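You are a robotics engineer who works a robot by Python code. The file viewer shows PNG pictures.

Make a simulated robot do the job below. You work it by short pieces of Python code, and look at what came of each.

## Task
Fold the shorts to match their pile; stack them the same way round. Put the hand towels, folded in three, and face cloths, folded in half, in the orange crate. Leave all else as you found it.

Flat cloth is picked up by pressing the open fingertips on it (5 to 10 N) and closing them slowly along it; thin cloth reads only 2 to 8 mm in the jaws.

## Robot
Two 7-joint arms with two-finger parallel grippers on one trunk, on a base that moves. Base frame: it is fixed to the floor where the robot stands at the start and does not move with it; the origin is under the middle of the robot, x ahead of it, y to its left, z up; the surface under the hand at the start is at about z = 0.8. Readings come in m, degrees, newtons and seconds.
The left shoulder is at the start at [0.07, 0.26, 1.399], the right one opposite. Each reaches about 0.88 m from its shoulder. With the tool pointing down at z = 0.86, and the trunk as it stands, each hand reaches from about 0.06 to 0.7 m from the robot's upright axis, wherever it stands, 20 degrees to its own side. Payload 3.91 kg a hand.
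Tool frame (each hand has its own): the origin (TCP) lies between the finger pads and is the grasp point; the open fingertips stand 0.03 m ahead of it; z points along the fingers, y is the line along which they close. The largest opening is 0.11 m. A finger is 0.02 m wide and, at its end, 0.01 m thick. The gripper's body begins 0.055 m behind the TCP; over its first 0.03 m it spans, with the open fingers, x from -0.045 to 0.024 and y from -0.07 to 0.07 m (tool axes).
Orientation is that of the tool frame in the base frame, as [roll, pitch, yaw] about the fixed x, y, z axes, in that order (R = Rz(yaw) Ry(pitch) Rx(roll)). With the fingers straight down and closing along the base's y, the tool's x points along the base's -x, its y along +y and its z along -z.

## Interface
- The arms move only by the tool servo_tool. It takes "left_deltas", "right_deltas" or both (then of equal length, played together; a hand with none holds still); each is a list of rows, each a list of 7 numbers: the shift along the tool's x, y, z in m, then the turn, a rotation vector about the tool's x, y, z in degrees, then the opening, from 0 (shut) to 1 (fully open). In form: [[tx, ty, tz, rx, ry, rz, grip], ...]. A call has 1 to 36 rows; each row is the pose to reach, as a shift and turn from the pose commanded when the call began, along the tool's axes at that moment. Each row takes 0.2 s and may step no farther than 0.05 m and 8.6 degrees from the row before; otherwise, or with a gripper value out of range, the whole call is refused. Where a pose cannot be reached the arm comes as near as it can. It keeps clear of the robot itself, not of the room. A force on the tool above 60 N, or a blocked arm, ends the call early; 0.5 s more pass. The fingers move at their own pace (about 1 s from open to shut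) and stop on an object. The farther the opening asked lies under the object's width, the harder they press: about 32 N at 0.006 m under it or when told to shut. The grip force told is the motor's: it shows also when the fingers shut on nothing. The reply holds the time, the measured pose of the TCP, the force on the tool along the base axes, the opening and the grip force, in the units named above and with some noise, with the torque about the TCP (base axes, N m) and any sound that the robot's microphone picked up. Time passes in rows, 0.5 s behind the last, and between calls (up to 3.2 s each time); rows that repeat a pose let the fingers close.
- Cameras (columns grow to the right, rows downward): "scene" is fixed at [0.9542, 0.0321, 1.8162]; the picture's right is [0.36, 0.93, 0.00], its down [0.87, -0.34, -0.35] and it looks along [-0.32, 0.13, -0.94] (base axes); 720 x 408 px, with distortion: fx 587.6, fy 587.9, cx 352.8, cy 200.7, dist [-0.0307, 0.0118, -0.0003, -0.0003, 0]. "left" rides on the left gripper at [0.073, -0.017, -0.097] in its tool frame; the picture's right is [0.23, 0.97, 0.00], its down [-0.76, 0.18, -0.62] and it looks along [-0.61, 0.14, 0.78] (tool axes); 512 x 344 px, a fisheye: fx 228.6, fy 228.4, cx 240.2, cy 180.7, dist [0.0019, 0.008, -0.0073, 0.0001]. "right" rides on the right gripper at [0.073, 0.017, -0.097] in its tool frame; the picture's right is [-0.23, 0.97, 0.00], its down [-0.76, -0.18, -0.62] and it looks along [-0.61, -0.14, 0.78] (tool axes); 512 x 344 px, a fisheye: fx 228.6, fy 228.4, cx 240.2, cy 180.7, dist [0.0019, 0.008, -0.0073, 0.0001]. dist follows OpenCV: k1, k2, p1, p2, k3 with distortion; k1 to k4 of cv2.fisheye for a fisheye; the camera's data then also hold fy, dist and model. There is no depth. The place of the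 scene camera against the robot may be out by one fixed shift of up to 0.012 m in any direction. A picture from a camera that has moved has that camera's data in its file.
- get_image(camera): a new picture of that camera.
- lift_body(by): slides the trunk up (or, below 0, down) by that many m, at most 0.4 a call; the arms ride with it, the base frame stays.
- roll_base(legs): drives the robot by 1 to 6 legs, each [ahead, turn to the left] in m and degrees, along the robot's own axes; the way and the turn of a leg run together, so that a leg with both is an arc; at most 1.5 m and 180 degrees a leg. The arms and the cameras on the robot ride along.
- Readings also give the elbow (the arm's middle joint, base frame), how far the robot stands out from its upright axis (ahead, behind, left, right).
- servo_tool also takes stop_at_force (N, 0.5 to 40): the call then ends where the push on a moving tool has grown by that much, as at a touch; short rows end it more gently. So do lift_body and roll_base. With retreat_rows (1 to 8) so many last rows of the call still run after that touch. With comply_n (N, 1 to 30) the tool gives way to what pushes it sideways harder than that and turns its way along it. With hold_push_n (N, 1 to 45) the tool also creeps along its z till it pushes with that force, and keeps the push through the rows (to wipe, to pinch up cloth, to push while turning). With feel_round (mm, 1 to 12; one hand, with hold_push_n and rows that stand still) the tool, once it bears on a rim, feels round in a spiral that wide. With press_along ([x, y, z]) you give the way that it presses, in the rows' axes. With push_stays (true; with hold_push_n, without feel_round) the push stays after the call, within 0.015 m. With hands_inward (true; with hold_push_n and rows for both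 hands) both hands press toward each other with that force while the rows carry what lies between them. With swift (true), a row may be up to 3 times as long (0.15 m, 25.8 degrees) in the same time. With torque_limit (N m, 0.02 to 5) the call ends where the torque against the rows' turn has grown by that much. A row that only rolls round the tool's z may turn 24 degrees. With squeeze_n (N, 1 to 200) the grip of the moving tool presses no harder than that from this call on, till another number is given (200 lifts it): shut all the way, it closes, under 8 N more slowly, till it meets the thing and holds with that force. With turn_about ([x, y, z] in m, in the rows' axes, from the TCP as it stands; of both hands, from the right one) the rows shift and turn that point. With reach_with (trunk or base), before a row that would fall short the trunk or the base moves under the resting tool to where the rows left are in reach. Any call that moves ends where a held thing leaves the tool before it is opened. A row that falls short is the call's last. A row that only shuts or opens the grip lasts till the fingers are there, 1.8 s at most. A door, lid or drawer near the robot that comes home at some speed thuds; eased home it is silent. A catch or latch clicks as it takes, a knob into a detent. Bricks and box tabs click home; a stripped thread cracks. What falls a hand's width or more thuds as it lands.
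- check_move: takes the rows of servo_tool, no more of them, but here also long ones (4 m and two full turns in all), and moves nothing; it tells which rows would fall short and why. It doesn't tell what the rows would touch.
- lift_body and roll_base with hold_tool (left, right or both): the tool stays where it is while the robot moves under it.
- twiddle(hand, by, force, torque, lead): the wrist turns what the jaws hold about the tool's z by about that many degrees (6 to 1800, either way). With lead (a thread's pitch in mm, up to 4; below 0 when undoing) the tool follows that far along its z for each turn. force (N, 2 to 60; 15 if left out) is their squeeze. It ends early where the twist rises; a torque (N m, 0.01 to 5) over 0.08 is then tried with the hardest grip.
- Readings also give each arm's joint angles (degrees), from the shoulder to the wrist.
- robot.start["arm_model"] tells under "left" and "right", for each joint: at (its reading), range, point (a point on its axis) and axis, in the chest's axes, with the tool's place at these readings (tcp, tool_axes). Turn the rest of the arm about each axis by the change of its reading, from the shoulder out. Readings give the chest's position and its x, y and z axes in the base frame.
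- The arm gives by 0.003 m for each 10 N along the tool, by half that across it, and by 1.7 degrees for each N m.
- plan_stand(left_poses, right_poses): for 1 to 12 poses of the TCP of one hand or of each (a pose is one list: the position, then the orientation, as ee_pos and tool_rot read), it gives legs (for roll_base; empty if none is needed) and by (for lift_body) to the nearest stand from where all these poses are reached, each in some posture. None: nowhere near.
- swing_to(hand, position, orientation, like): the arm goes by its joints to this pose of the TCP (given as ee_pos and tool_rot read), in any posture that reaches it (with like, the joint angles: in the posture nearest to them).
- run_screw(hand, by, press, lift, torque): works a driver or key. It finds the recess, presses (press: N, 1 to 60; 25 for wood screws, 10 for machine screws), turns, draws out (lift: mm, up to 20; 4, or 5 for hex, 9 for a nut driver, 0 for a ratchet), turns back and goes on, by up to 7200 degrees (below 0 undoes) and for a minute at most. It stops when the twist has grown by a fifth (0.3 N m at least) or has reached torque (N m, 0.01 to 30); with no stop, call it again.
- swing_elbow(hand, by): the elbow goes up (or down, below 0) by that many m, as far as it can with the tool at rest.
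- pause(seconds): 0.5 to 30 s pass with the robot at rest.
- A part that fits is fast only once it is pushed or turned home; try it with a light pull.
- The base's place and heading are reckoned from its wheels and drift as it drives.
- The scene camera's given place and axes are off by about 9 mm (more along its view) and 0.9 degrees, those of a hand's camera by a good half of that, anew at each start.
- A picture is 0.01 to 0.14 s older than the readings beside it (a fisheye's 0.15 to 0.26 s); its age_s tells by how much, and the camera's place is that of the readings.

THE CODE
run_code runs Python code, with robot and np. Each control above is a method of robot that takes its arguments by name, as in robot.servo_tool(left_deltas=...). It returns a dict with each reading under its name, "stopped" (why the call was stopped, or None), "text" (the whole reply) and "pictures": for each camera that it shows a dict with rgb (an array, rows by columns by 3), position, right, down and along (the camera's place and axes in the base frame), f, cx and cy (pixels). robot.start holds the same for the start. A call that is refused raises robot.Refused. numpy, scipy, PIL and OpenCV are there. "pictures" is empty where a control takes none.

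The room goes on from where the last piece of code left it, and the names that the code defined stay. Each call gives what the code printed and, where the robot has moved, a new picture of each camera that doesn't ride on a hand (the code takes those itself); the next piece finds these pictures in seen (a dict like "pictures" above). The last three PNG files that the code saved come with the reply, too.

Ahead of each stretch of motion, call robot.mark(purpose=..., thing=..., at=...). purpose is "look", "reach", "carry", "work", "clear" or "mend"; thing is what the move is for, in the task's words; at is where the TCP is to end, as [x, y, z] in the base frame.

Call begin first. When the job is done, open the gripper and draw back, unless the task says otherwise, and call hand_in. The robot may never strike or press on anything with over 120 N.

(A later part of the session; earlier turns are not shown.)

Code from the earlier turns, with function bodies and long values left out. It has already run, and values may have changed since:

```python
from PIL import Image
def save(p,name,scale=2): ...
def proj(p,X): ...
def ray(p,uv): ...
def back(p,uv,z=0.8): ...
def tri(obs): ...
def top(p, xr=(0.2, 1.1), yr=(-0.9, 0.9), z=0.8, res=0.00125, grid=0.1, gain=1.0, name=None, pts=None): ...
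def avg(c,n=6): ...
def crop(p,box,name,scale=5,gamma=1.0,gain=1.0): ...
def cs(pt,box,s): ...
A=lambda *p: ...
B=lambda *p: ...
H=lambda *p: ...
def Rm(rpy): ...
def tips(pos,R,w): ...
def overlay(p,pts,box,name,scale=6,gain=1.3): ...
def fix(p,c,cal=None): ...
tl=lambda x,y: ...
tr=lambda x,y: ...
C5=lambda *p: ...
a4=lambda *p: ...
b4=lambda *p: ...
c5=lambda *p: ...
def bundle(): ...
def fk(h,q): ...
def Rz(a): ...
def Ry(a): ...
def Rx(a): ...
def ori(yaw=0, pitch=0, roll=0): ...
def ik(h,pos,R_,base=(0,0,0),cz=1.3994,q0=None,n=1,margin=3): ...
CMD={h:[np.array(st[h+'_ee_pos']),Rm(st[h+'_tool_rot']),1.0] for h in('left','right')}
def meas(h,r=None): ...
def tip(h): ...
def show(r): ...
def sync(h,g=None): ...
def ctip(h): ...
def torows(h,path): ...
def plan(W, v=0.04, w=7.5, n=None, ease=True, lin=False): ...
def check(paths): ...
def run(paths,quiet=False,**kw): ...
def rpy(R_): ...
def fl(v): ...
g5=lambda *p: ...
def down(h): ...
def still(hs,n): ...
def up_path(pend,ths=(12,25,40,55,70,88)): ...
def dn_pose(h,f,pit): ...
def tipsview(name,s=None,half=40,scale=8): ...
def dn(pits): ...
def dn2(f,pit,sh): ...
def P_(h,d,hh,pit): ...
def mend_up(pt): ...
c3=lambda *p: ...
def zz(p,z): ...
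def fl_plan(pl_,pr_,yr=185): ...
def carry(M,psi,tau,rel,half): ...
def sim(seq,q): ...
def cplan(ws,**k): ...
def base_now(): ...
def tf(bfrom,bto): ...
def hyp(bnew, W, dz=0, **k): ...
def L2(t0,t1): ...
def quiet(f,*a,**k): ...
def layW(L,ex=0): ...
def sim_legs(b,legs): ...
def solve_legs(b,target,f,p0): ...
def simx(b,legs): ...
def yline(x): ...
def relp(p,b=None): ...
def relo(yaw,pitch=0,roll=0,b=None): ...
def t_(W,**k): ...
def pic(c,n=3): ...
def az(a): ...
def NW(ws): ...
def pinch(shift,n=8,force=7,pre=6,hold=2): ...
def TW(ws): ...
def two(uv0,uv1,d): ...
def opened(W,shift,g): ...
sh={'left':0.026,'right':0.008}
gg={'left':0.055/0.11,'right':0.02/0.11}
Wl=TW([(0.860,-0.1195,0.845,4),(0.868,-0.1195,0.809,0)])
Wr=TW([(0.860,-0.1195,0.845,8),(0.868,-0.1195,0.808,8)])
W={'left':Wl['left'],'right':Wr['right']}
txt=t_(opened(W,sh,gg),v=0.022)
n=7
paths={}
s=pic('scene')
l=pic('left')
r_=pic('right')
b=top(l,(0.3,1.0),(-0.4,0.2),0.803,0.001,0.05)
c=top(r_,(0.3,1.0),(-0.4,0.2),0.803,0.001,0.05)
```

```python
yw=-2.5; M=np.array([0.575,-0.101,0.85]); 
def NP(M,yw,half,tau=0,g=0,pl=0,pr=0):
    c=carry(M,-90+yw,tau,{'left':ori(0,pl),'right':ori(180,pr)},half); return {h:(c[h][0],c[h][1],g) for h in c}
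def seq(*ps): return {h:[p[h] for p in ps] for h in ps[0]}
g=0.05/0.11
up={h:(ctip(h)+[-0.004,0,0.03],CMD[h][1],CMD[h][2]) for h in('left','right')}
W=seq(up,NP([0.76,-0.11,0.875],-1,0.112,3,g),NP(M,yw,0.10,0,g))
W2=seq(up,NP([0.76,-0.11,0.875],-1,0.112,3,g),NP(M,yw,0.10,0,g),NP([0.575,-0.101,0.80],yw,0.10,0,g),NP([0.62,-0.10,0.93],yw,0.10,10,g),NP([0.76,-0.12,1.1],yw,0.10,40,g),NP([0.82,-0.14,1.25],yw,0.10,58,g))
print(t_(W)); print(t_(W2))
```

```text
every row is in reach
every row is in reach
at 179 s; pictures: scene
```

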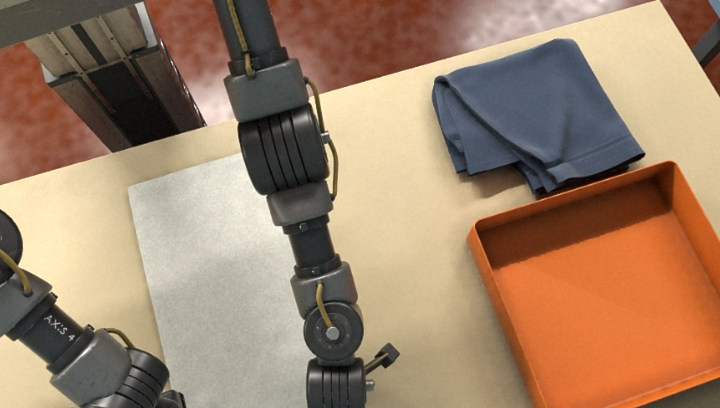

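```python
robot.mark(purpose='reach',thing='hand towel',at=[0.579,-0.001,0.834])
r=run(plan(W))
s=pic('scene'); l=pic('left'); r_=pic('right')
a=top(s,(0.3,1.0),(-0.4,0.2),0.803,0.001,0.05,name='a.png')
b=top(l,(0.3,1.0),(-0.4,0.2),0.803,0.001,0.05); c=top(r_,(0.3,1.0),(-0.4,0.2),0.803,0.001,0.05)
Image.fromarray(np.hstack([c,b])).save('b.png')
Image.fromarray(np.hstack([r_['rgb'],l['rgb']])).save('c.png')
```

```text
t=182.4 stopped: None base [0.2586, -0.1992, 1.0] chest z 1.4001
  left tip [ 5.817e-01 -7.000e-04  8.484e-01] rot [179.9, 0.1, 87.7] F [0.2, -0.5, 0.3] w 0.05 gf 0.0 q [-11.6, -7.4, 1.0, 115.0, -28.3, -104.8, -68.2] el [0.28, 0.0139, 1.026]
  right tip [ 0.5722 -0.2023  0.8485] rot [-179.7, 0.3, -92.0] F [-0.7, -0.1, 0.3] w 0.0486 gf 0.0 q [62.6, -2.1, -113.5, 97.3, -71.2, -30.3, 103.1] el [0.661, -0.41, 1.216]
  > left joints allow a turn about the tool's z of: [20.0, -40.0]
  > right joints allow a turn about the tool's z of: [70.0, -290.0]
at 182 s; pictures: scene, a.png, b.png, c.png
```

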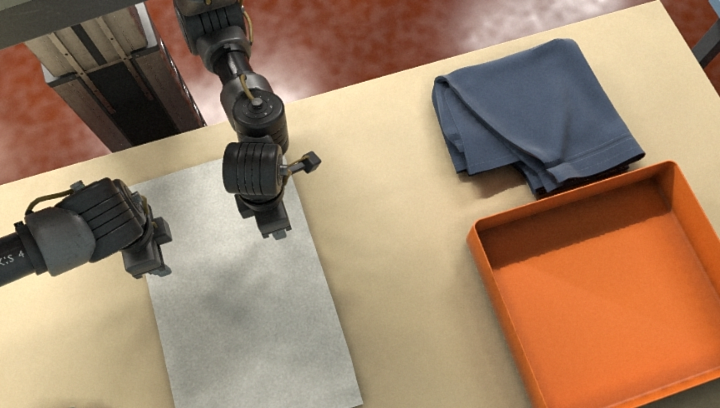

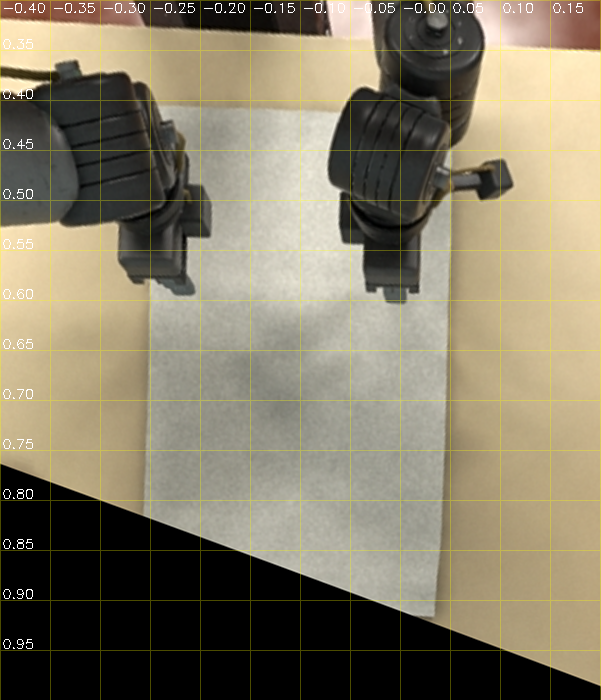

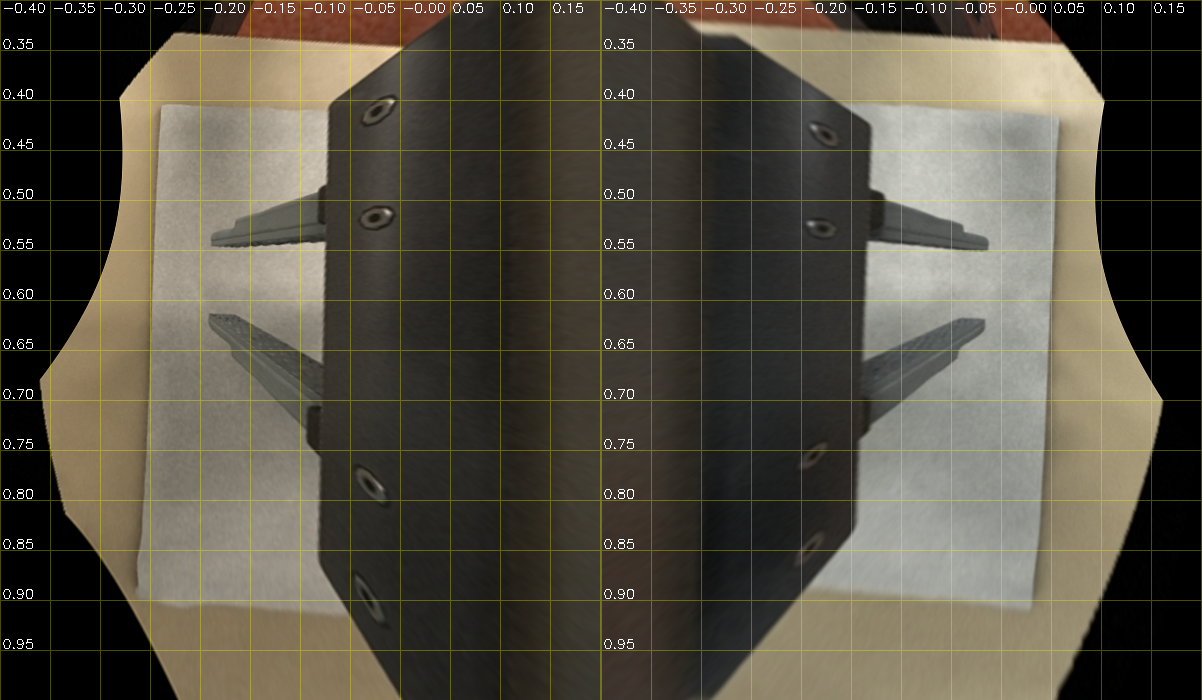

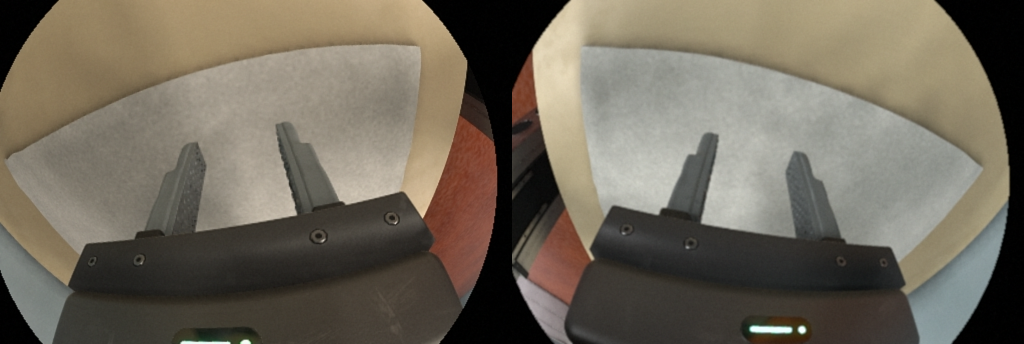

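```python
M=np.array([0.573,-0.099,0.8055])
r=run(plan(seq(NP(M,yw,0.10,0,g)),v=0.02,ease=False),quiet=True)
r=pinch({'left':0.0005,'right':0.0005},n=8,force=7,pre=4,hold=2)
l=pic('left',1); r_=pic('right',1)
save(l,'b.png',2); save(r_,'c.png',2)
```

```text
t=192.8 stopped: None base [0.2586, -0.1992, 1.0] chest z 1.4002
  left tip [5.799e-01 5.000e-04 8.040e-01] rot [179.9, 0.0, 87.7] F [0.3, -0.7, 6.7] w 0.0065 gf 7.0 q [-11.6, -2.6, -2.5, 107.1, -28.9, -96.2, -62.5] el [0.279, 0.043, 1.024]
  right tip [ 0.57   -0.1994  0.8036] rot [-179.8, 0.2, -92.4] F [-0.5, -1.4, 6.8] w 0.004 gf 32.1 q [57.7, -2.4, -115.4, 88.8, -65.3, -32.0, 94.7] el [0.644, -0.409, 1.188]
  > left joints allow a turn about the tool's z of: [100.0, -290.0]
  > right joints allow a turn about the tool's z of: [90.0, -280.0]
at 193 s; pictures: scene, b.png, c.png
```

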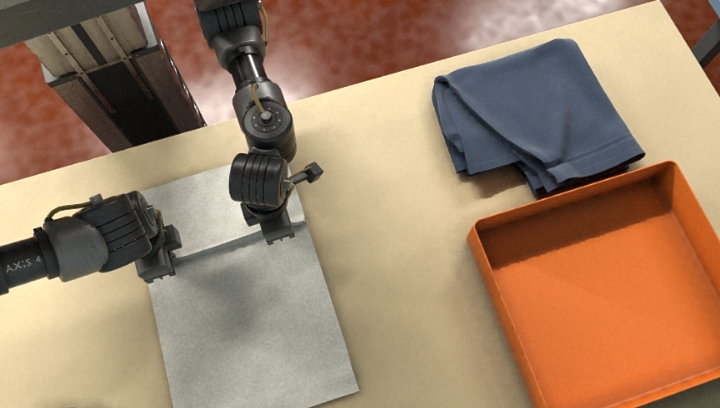

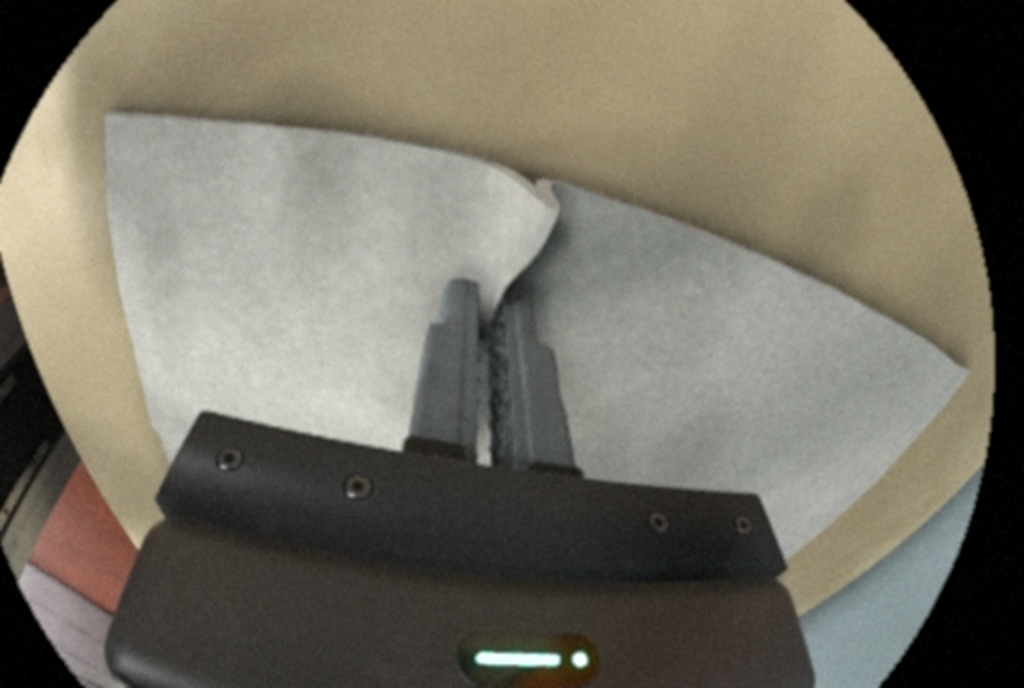

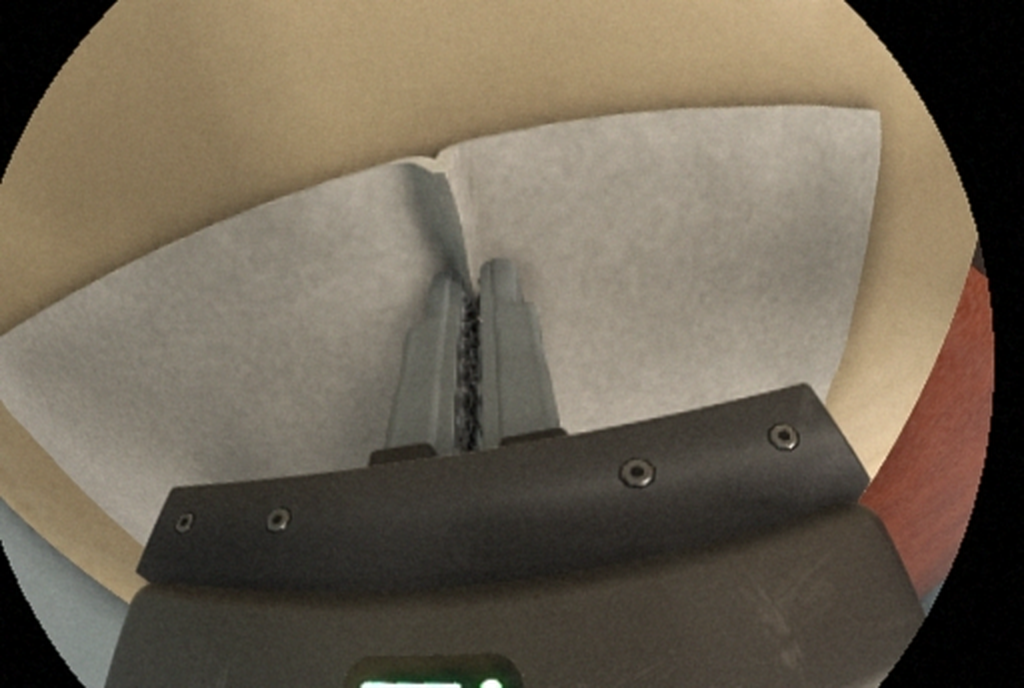

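```python
robot.mark(purpose='work',thing='hand towel',at=[0.80,-0.08,1.25])
for h in('left','right'): CMD[h][2]=0
W=seq(NP([0.576,-0.099,0.825],yw,0.10,0),NP([0.61,-0.105,0.93],yw,0.1005,10),NP([0.74,-0.14,1.1],-1,0.1005,38),NP([0.82,-0.18,1.235],1,0.1005,55))
txt=t_(W,v=0.035); print(txt)
if txt.startswith('every'):
    r=run(plan(W,v=0.035))
    s=pic('scene'); save(s,'a.png',2)
    l=pic('left',1); r_=pic('right',1)
    save(l,'b.png',2); save(r_,'c.png',2)
```

```text
every row is in reach
t=196.9 stopped: None base [0.2586, -0.1992, 1.0] chest z 1.3999
  left tip [ 0.8185 -0.0796  1.2319] rot [125.3, 0.2, 91.0] F [-0.4, -0.3, 0.0] w 0.0056 gf 3.9 q [30.5, -6.4, -18.1, 130.7, -34.9, -113.0, -42.8] el [0.541, 0.014, 1.092]
  right tip [ 0.8227 -0.2808  1.2316] rot [-125.1, -0.1, -88.9] F [-1.0, -0.3, -0.6] w 0.0039 gf 32.0 q [124.4, -4.0, -127.6, 128.4, -74.1, -38.2, 133.7] el [0.653, -0.402, 1.596]
  > left joints allow a turn about the tool's z of: [130.0, 0.0]
  > right joints allow a turn about the tool's z of: [40.0, -300.0]
at 198 s; pictures: scene, a.png, b.png, c.png
```

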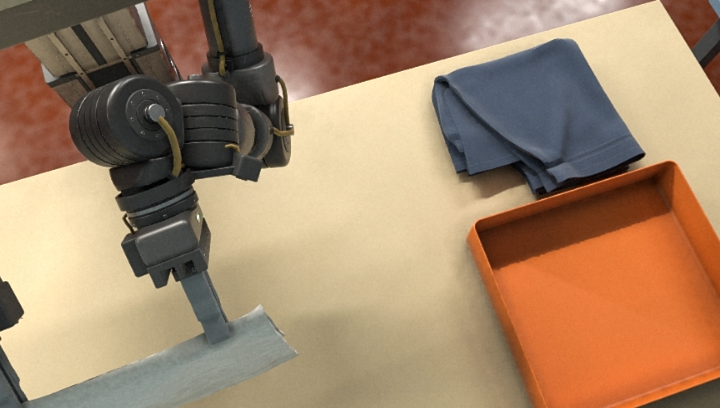

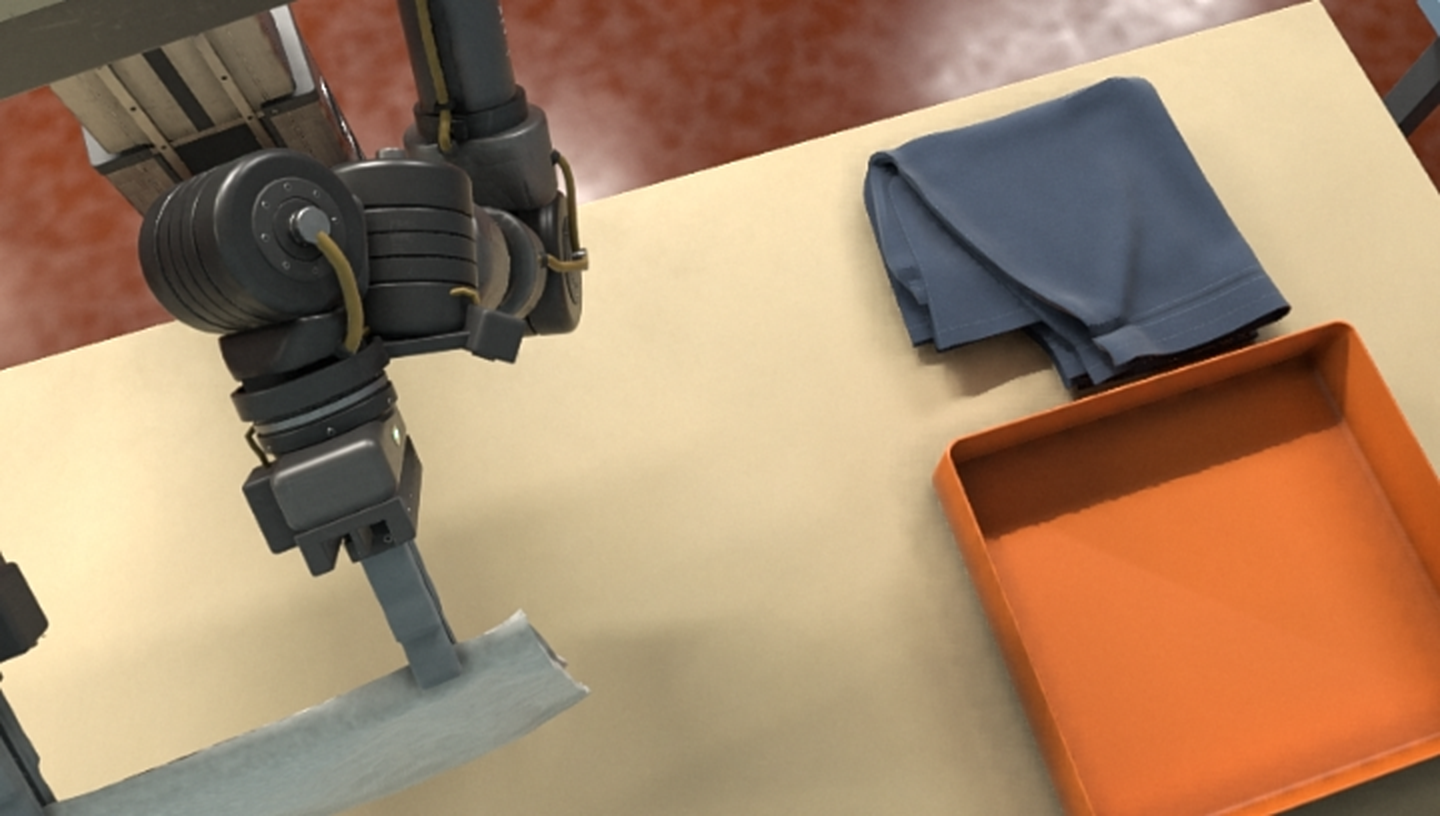

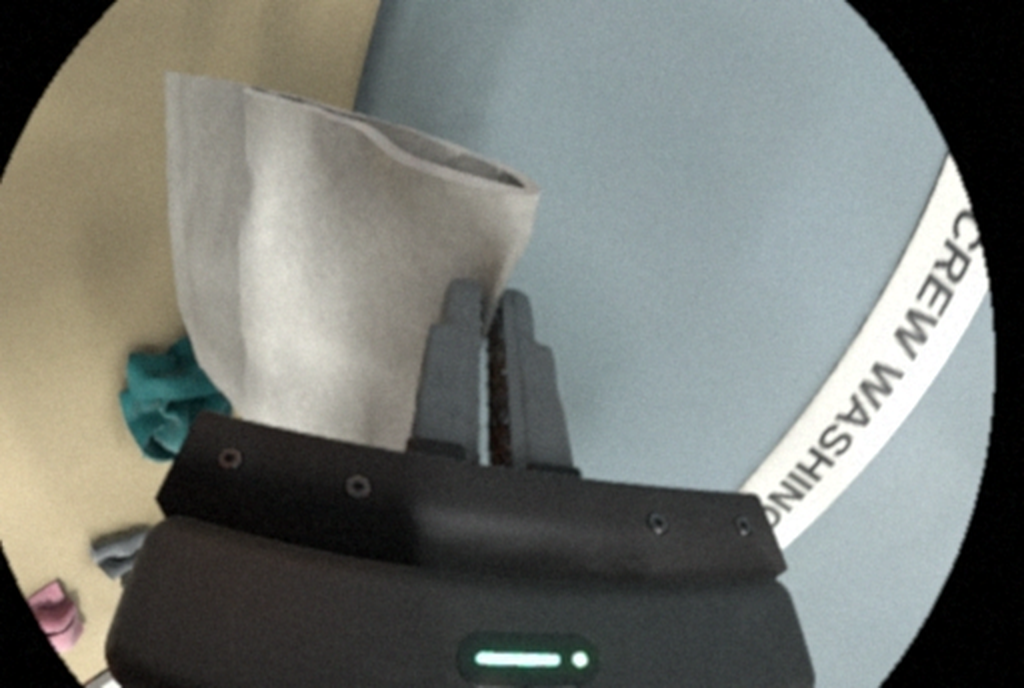

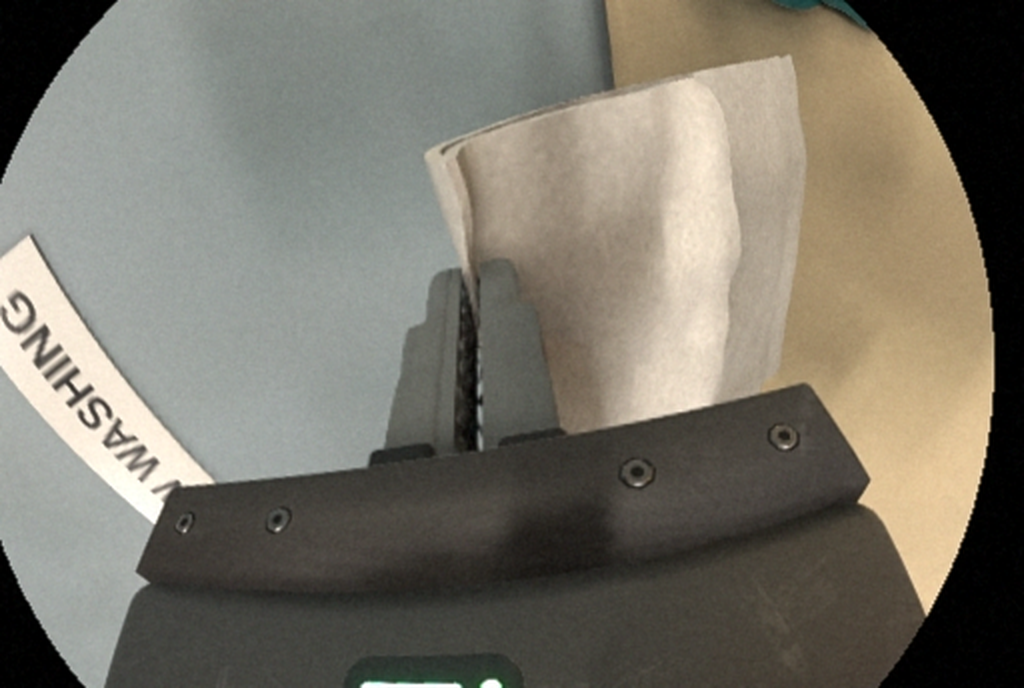

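```python
s=pic('scene')
crop(s,(450,140,720,408),'a.png',4,1.0,1.0)
top(s,(0.65,1.15),(0.25,0.75),0.804,0.0007,0.05,name='b.png')
top(s,(0.65,1.15),(0.25,0.75),0.873,0.0007,0.05,name='c.png')
rr=robot.get_image(camera='left'); print({k:rr[k] for k in rr if 'grip' in k})
```

```text
{}
at 200 s; pictures: a.png, b.png, c.png
```

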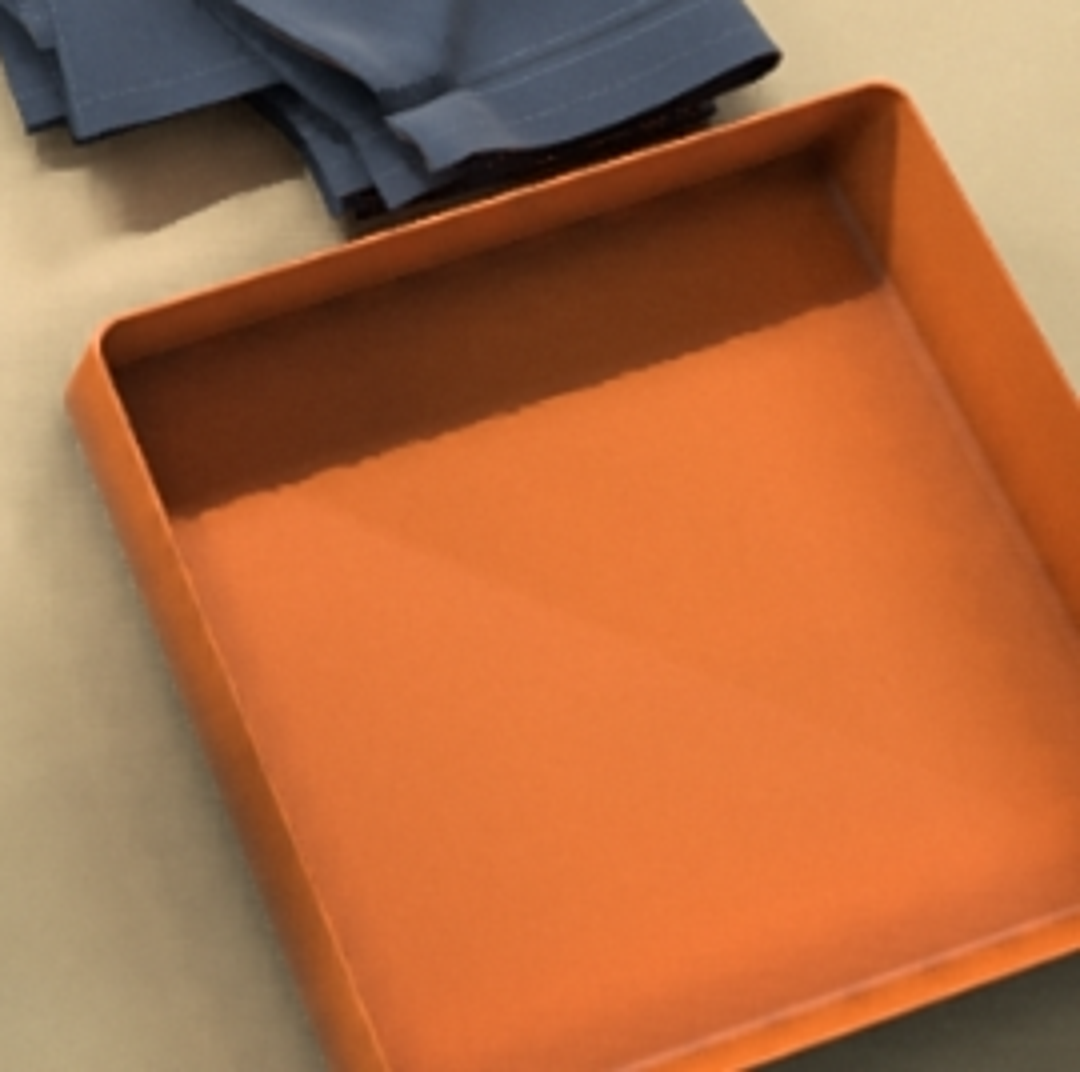

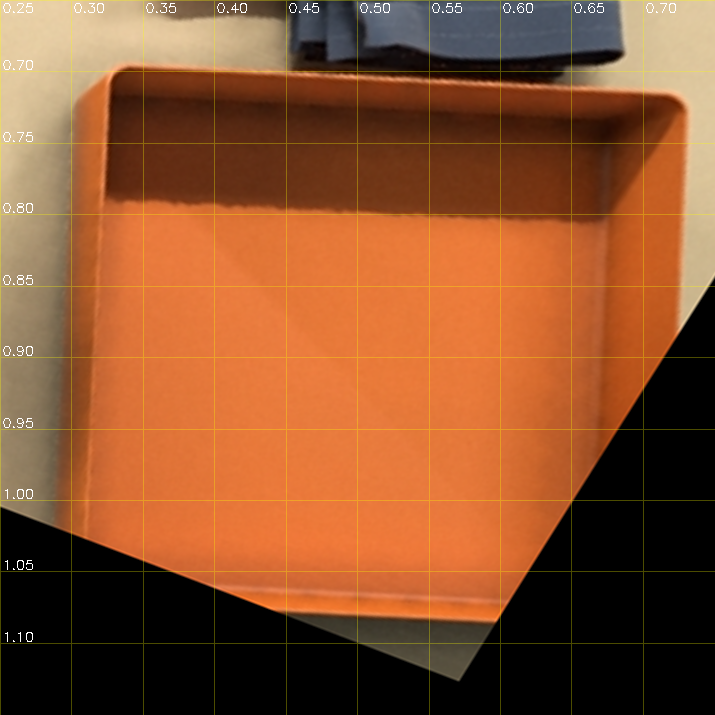

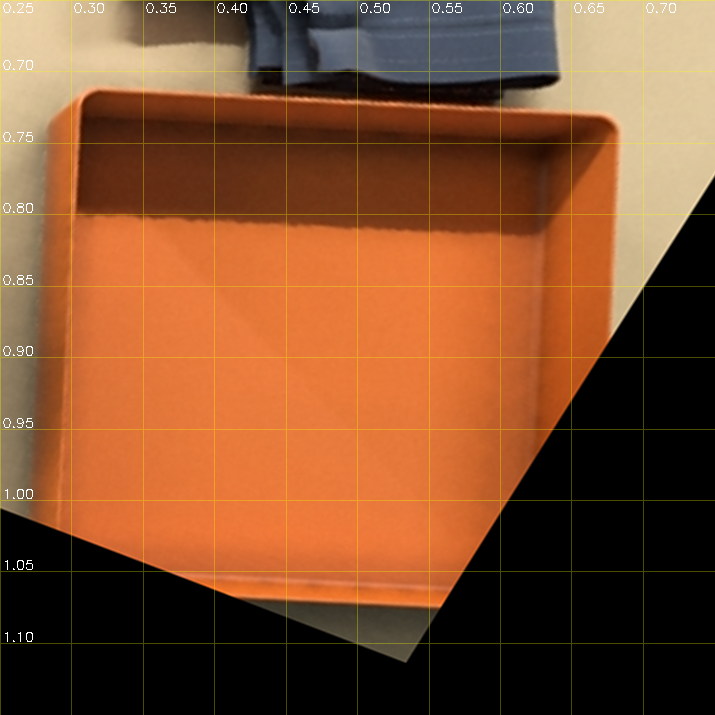

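```python
Cc=np.array([0.896,0.487,0.804]); cyaw=-2.9
def CP(u,h,tau,v=0,half=0.1005,g=0,yw=0):
    return NP(Cc+Rz(cyaw)@[u,v,h],cyaw+yw,half,tau,g)
SL=[(-0.055,0.36,52),(-0.04,0.315,50),(0.02,0.275,50),(0.085,0.215,50),(0.145,0.16,50),(0.10,0.12,45),(0.05,0.07,38),(0.0,0.022,30)]
W=seq(*[CP(*a) for a in SL])
for b in [(0.28,0.45,-3),(0.30,0.47,-3),(0.28,0.40,0),(0.28,0.35,5)]:
    r=quiet(hyp,b,W,v=0.03); print(b,' | '.join(l[:150] for l in r['text'].split('\n')))
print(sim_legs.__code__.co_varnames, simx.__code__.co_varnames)
b=base_now()
legs=solve_legs(b,np.array([0.28,0.44,-3]),lambda p:[[p[0],-25],[0.0,80],[p[1],0],[0.30,p[2]]],[-0.3,0.4,-58])
```

```text
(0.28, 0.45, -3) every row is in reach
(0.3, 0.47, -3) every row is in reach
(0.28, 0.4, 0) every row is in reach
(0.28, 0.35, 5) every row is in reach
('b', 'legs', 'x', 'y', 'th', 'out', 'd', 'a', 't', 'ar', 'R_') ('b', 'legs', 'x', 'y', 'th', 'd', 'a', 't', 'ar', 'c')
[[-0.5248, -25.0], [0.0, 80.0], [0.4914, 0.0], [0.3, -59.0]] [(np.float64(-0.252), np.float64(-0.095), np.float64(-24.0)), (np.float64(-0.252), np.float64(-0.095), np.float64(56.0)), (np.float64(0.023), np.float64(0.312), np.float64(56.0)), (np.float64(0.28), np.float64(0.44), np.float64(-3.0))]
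at 200 s; pictures: scene
```

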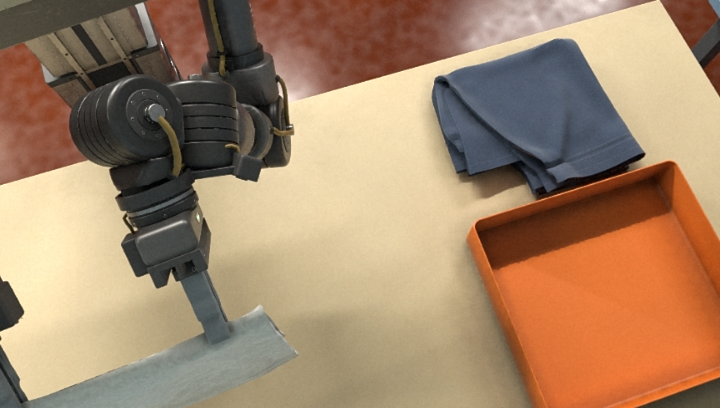

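```python
for b in [(0.28,0.30,10),(0.28,0.25,15),(0.28,0.2,20),(0.27,0.15,25),(0.27,0.1,30),(0.27,0.2,10),(0.27,0.15,15),(0.27,0.2,30)]:
    r=quiet(hyp,b,W,v=0.03); print(b,' | '.join(l[:150] for l in r['text'].split('\n')))
```

```text
(0.28, 0.3, 10) left hand would fall short: row 7, 8, 9, 10, 11, 12, 13, 14, 15, 16, 17, 18, 19, 20, 21, 22, 23 (row 7: the arm would meet the robot's body; short by 
(0.28, 0.25, 15) left hand would fall short: row 5, 7, 8, 9, 10, 11, 12, 13, 14, 15, 16, 17, 18, 19, 20, 21, 22, 23 (row 5: the arm would meet the robot's body; short 
(0.28, 0.2, 20) left hand would fall short: row 5, 7, 8, 9, 10, 11, 12, 13, 14, 15, 16, 17, 18, 19, 20, 21, 22, 23, 24 (row 5: the arm would meet the robot's body; sh
(0.27, 0.15, 25) left hand would fall short: row 5, 6, 7, 8, 9, 15, 16, 17, 18, 19, 20, 21, 22, 23, 24 (row 5: the arm would meet the robot's body; short by 0.017 m an | right hand would fall short: row 7 (row 7: the arm would meet the other arm; short by 0.011 m and 2.0 degrees; another posture of the arm reaches the 
(0.27, 0.1, 30) left hand would fall short: row 5, 6, 7, 8, 9, 15, 16, 17, 18, 19, 20, 21, 22, 23, 24, 25 (row 5: the arm would meet the robot's body; short by 0.015  | right hand would fall short: row 7, 8, 18, 23, 24, 25 (row 7: the arm would meet the other arm; short by 0.016 m and 4.0 degrees; the last pose is in 
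(0.27, 0.2, 10) left hand would fall short: row 10, 11, 12, 13, 14, 15, 16, 17, 18, 19, 20, 21, 22, 23, 24, 25, 26 (row 10: the arm would meet the robot's body; short | right hand would fall short: row 6, 7, 8, 9, 10, 17, 18, 19, 20, 21, 22, 23, 24, 25, 26 (row 6: the arm would meet the robot's body; short by 0.023 m 
(0.27, 0.15, 15) left hand would fall short: row 9, 10, 11, 12, 13, 14, 15, 16, 17, 18, 19, 20, 21, 22, 23, 24, 25, 26 (row 9: the arm would meet the robot's body; sho | right hand would fall short: row 5, 6, 7, 8, 9, 10, 16, 17, 18, 19, 20, 21, 22, 23, 24, 25, 26 (row 5: the arm would meet the robot's body; short by 0
(0.27, 0.2, 30) left hand would fall short: row 5, 6, 7, 8, 9, 10, 11, 12, 13, 14, 15, 16, 17, 18, 19, 20, 21, 22, 23, 24 (row 5: the arm would meet the robot's body;
at 200 s; pictures: scene
```

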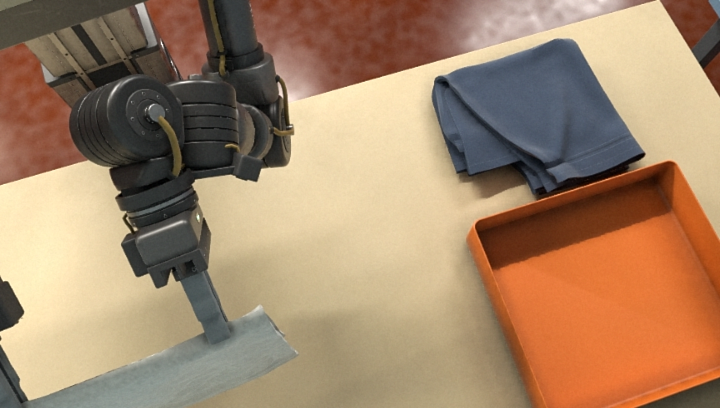

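```python
b=base_now()
legs=solve_legs(b,np.array([0.27,0.43,-2]),lambda p:[[p[0],0],[0.08,72],[p[1],0],[0.22,p[2]]],[-0.3,0.4,-75])
robot.mark(purpose='carry',thing='hand towel',at=[0.87,0.49,0.85])
r=robot.roll_base(legs=legs); show(r); sync('left'); sync('right')
s=pic('scene'); save(s,'a.png',2)
l=pic('left'); r_=pic('right')
save(l,'b.png',2); save(r_,'c.png',2)
```

```text
[[-0.3592, 0.0], [0.08, 72.0], [0.4932, 0.0], [0.22, -75.0]] [(np.float64(-0.101), np.float64(-0.205), np.float64(1.0)), (np.float64(-0.041), np.float64(-0.16), np.float64(73.0)), (np.float64(0.103), np.float64(0.311), np.float64(73.0)), (np.float64(0.27), np.float64(0.43), np.float64(-2.0))]
t=211.6 stopped: None base [0.2706, 0.4267, -1.9] chest z 1.3999
  left tip [0.8373 0.5218 1.2314] rot [125.2, 0.0, 88.2] F [-0.5, 0.0, -0.2] w 0.0055 gf 3.4 q [30.5, -6.1, -18.4, 130.8, -35.1, -113.0, -42.4] el [0.565, 0.63, 1.092]
  right tip [0.8318 0.3208 1.2318] rot [-125.0, -0.1, -91.8] F [-0.5, -0.4, -0.8] w 0.0039 gf 32.2 q [124.3, -4.0, -127.5, 128.4, -74.4, -38.3, 134.0] el [0.656, 0.208, 1.596]
at 213 s; pictures: scene, a.png, b.png, c.png
```

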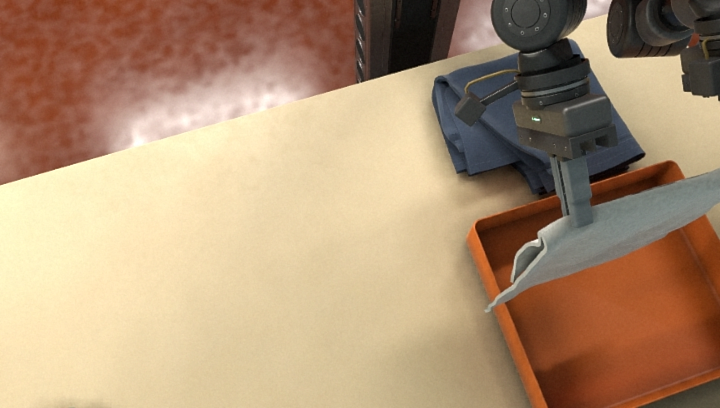

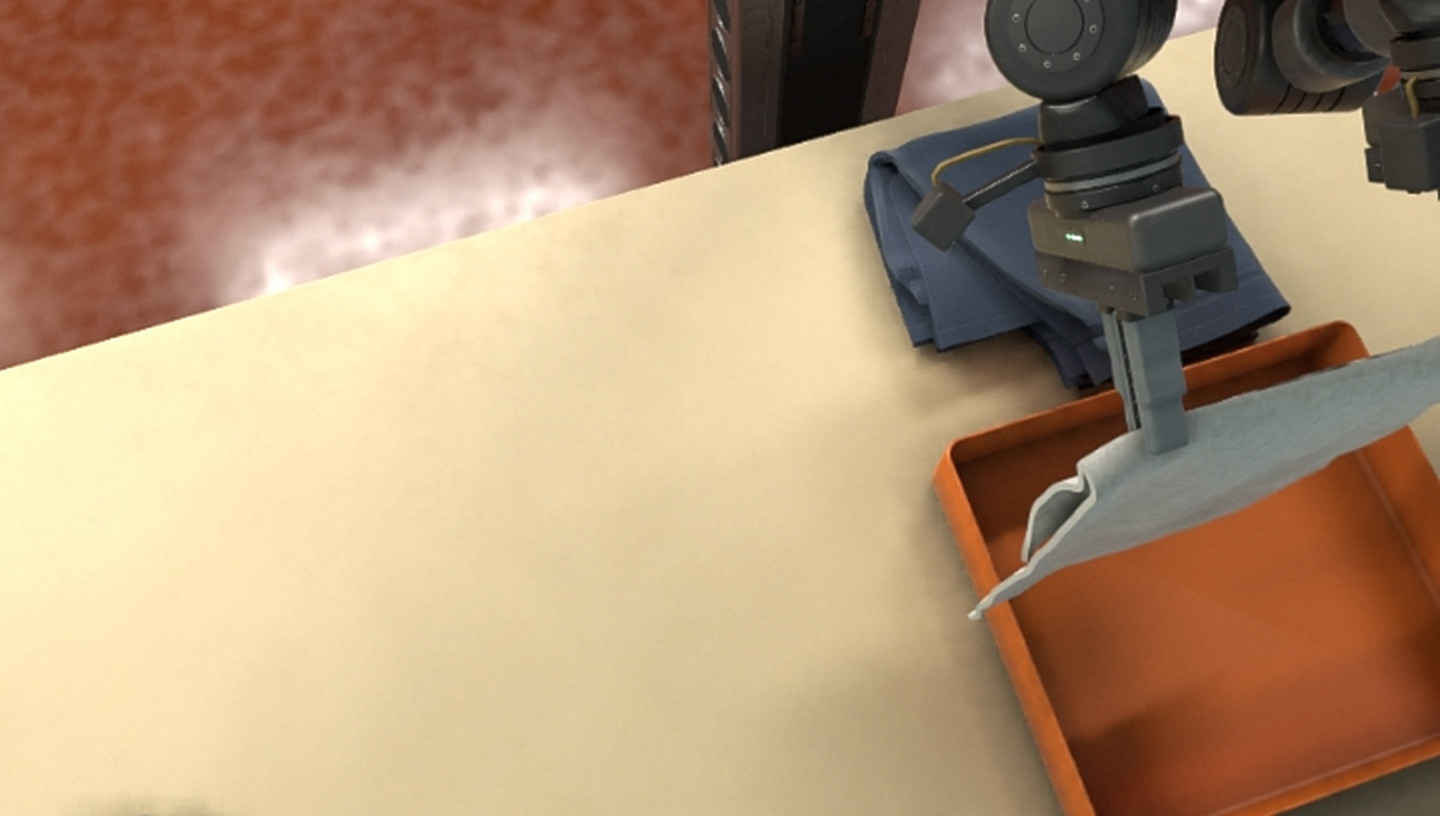

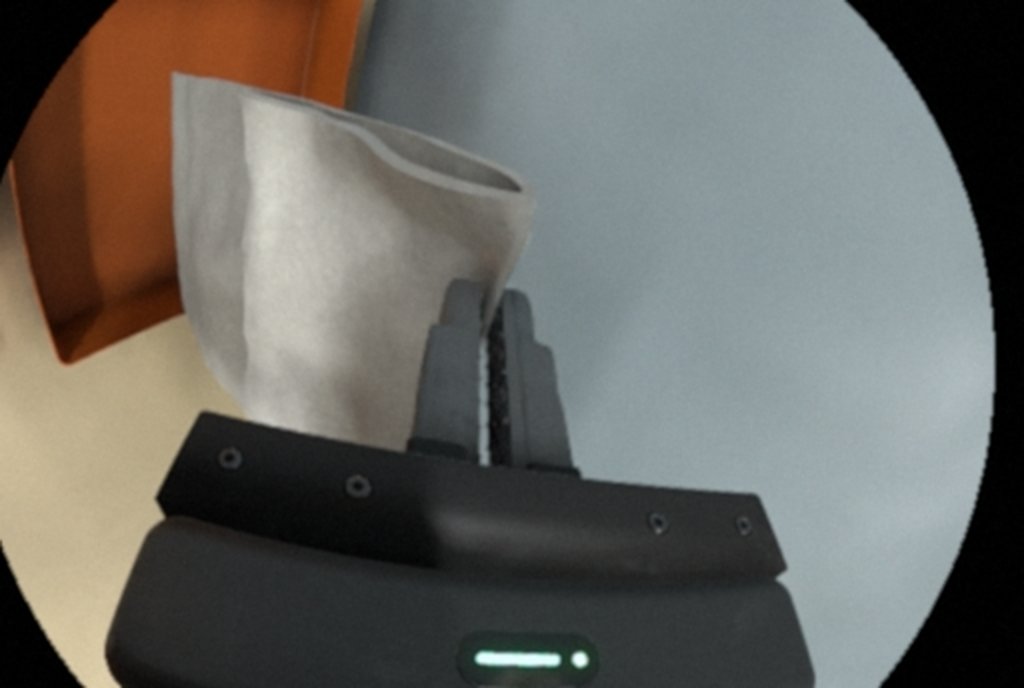

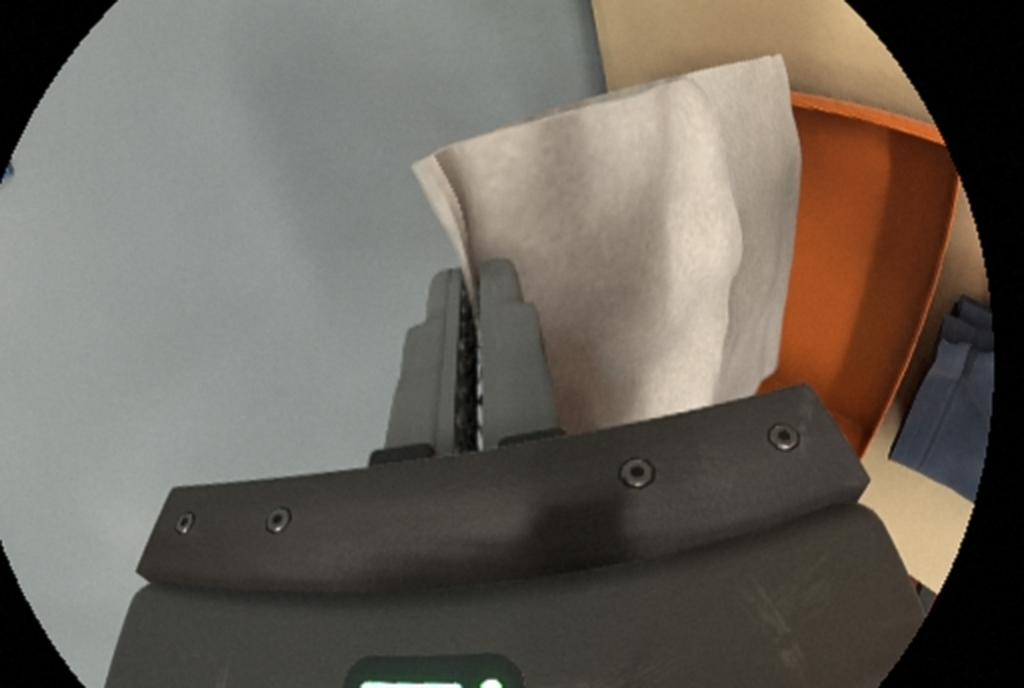

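```python
s=pic('scene'); l=pic('left'); r_=pic('right')
tipsview('a.png',s)
rim=np.array([[0.712,0.306,0.873],[0.731,0.684,0.873],[1.081,0.666,0.873],[1.062,0.288,0.873]])
def poly(P,n=30): return np.concatenate([np.linspace(P[i],P[(i+1)%len(P)],n) for i in range(len(P))])
b=top(l,(0.65,1.15),(0.25,0.75),0.873,0.0007,0.05,pts=rim); c=top(r_,(0.65,1.15),(0.25,0.75),0.873,0.0007,0.05,pts=rim)
Image.fromarray(np.hstack([c,b])).save('b.png')
print('bottom right',tri([(s,H(972,616)),(r_,H(779,55))]))
print('flap right',tri([(s,H(1026,558)),(r_,H(690,75))]))
print('ridge right',tri([(s,H(1080,466)),(r_,H(436,154))]))
print('bottom left',tri([(l,H(174,72)),(r_,H(778,372))]))
crop(s,(470,190,620,330),'c.png',6,1.0,1.0)
```

```text
bottom right (array([0.85726478, 0.26565974, 0.90869206]), [array([5. , 0.1]), array([ 1.5, -4. ])])
flap right (array([0.84880134, 0.27106421, 1.06918377]), [array([ 4.3, -0.5]), array([ 1.2, -4.8])])
ridge right (array([0.83250547, 0.26886847, 1.22845759]), [array([ 5.9, -2.6]), array([  0.6, -11.3])])
bottom left (array([0.84382549, 0.56827274, 0.9275646 ]), [array([-1.7,  0.2]), array([-1.2, -0.2])])
at 213 s; pictures: a.png, b.png, c.png
```

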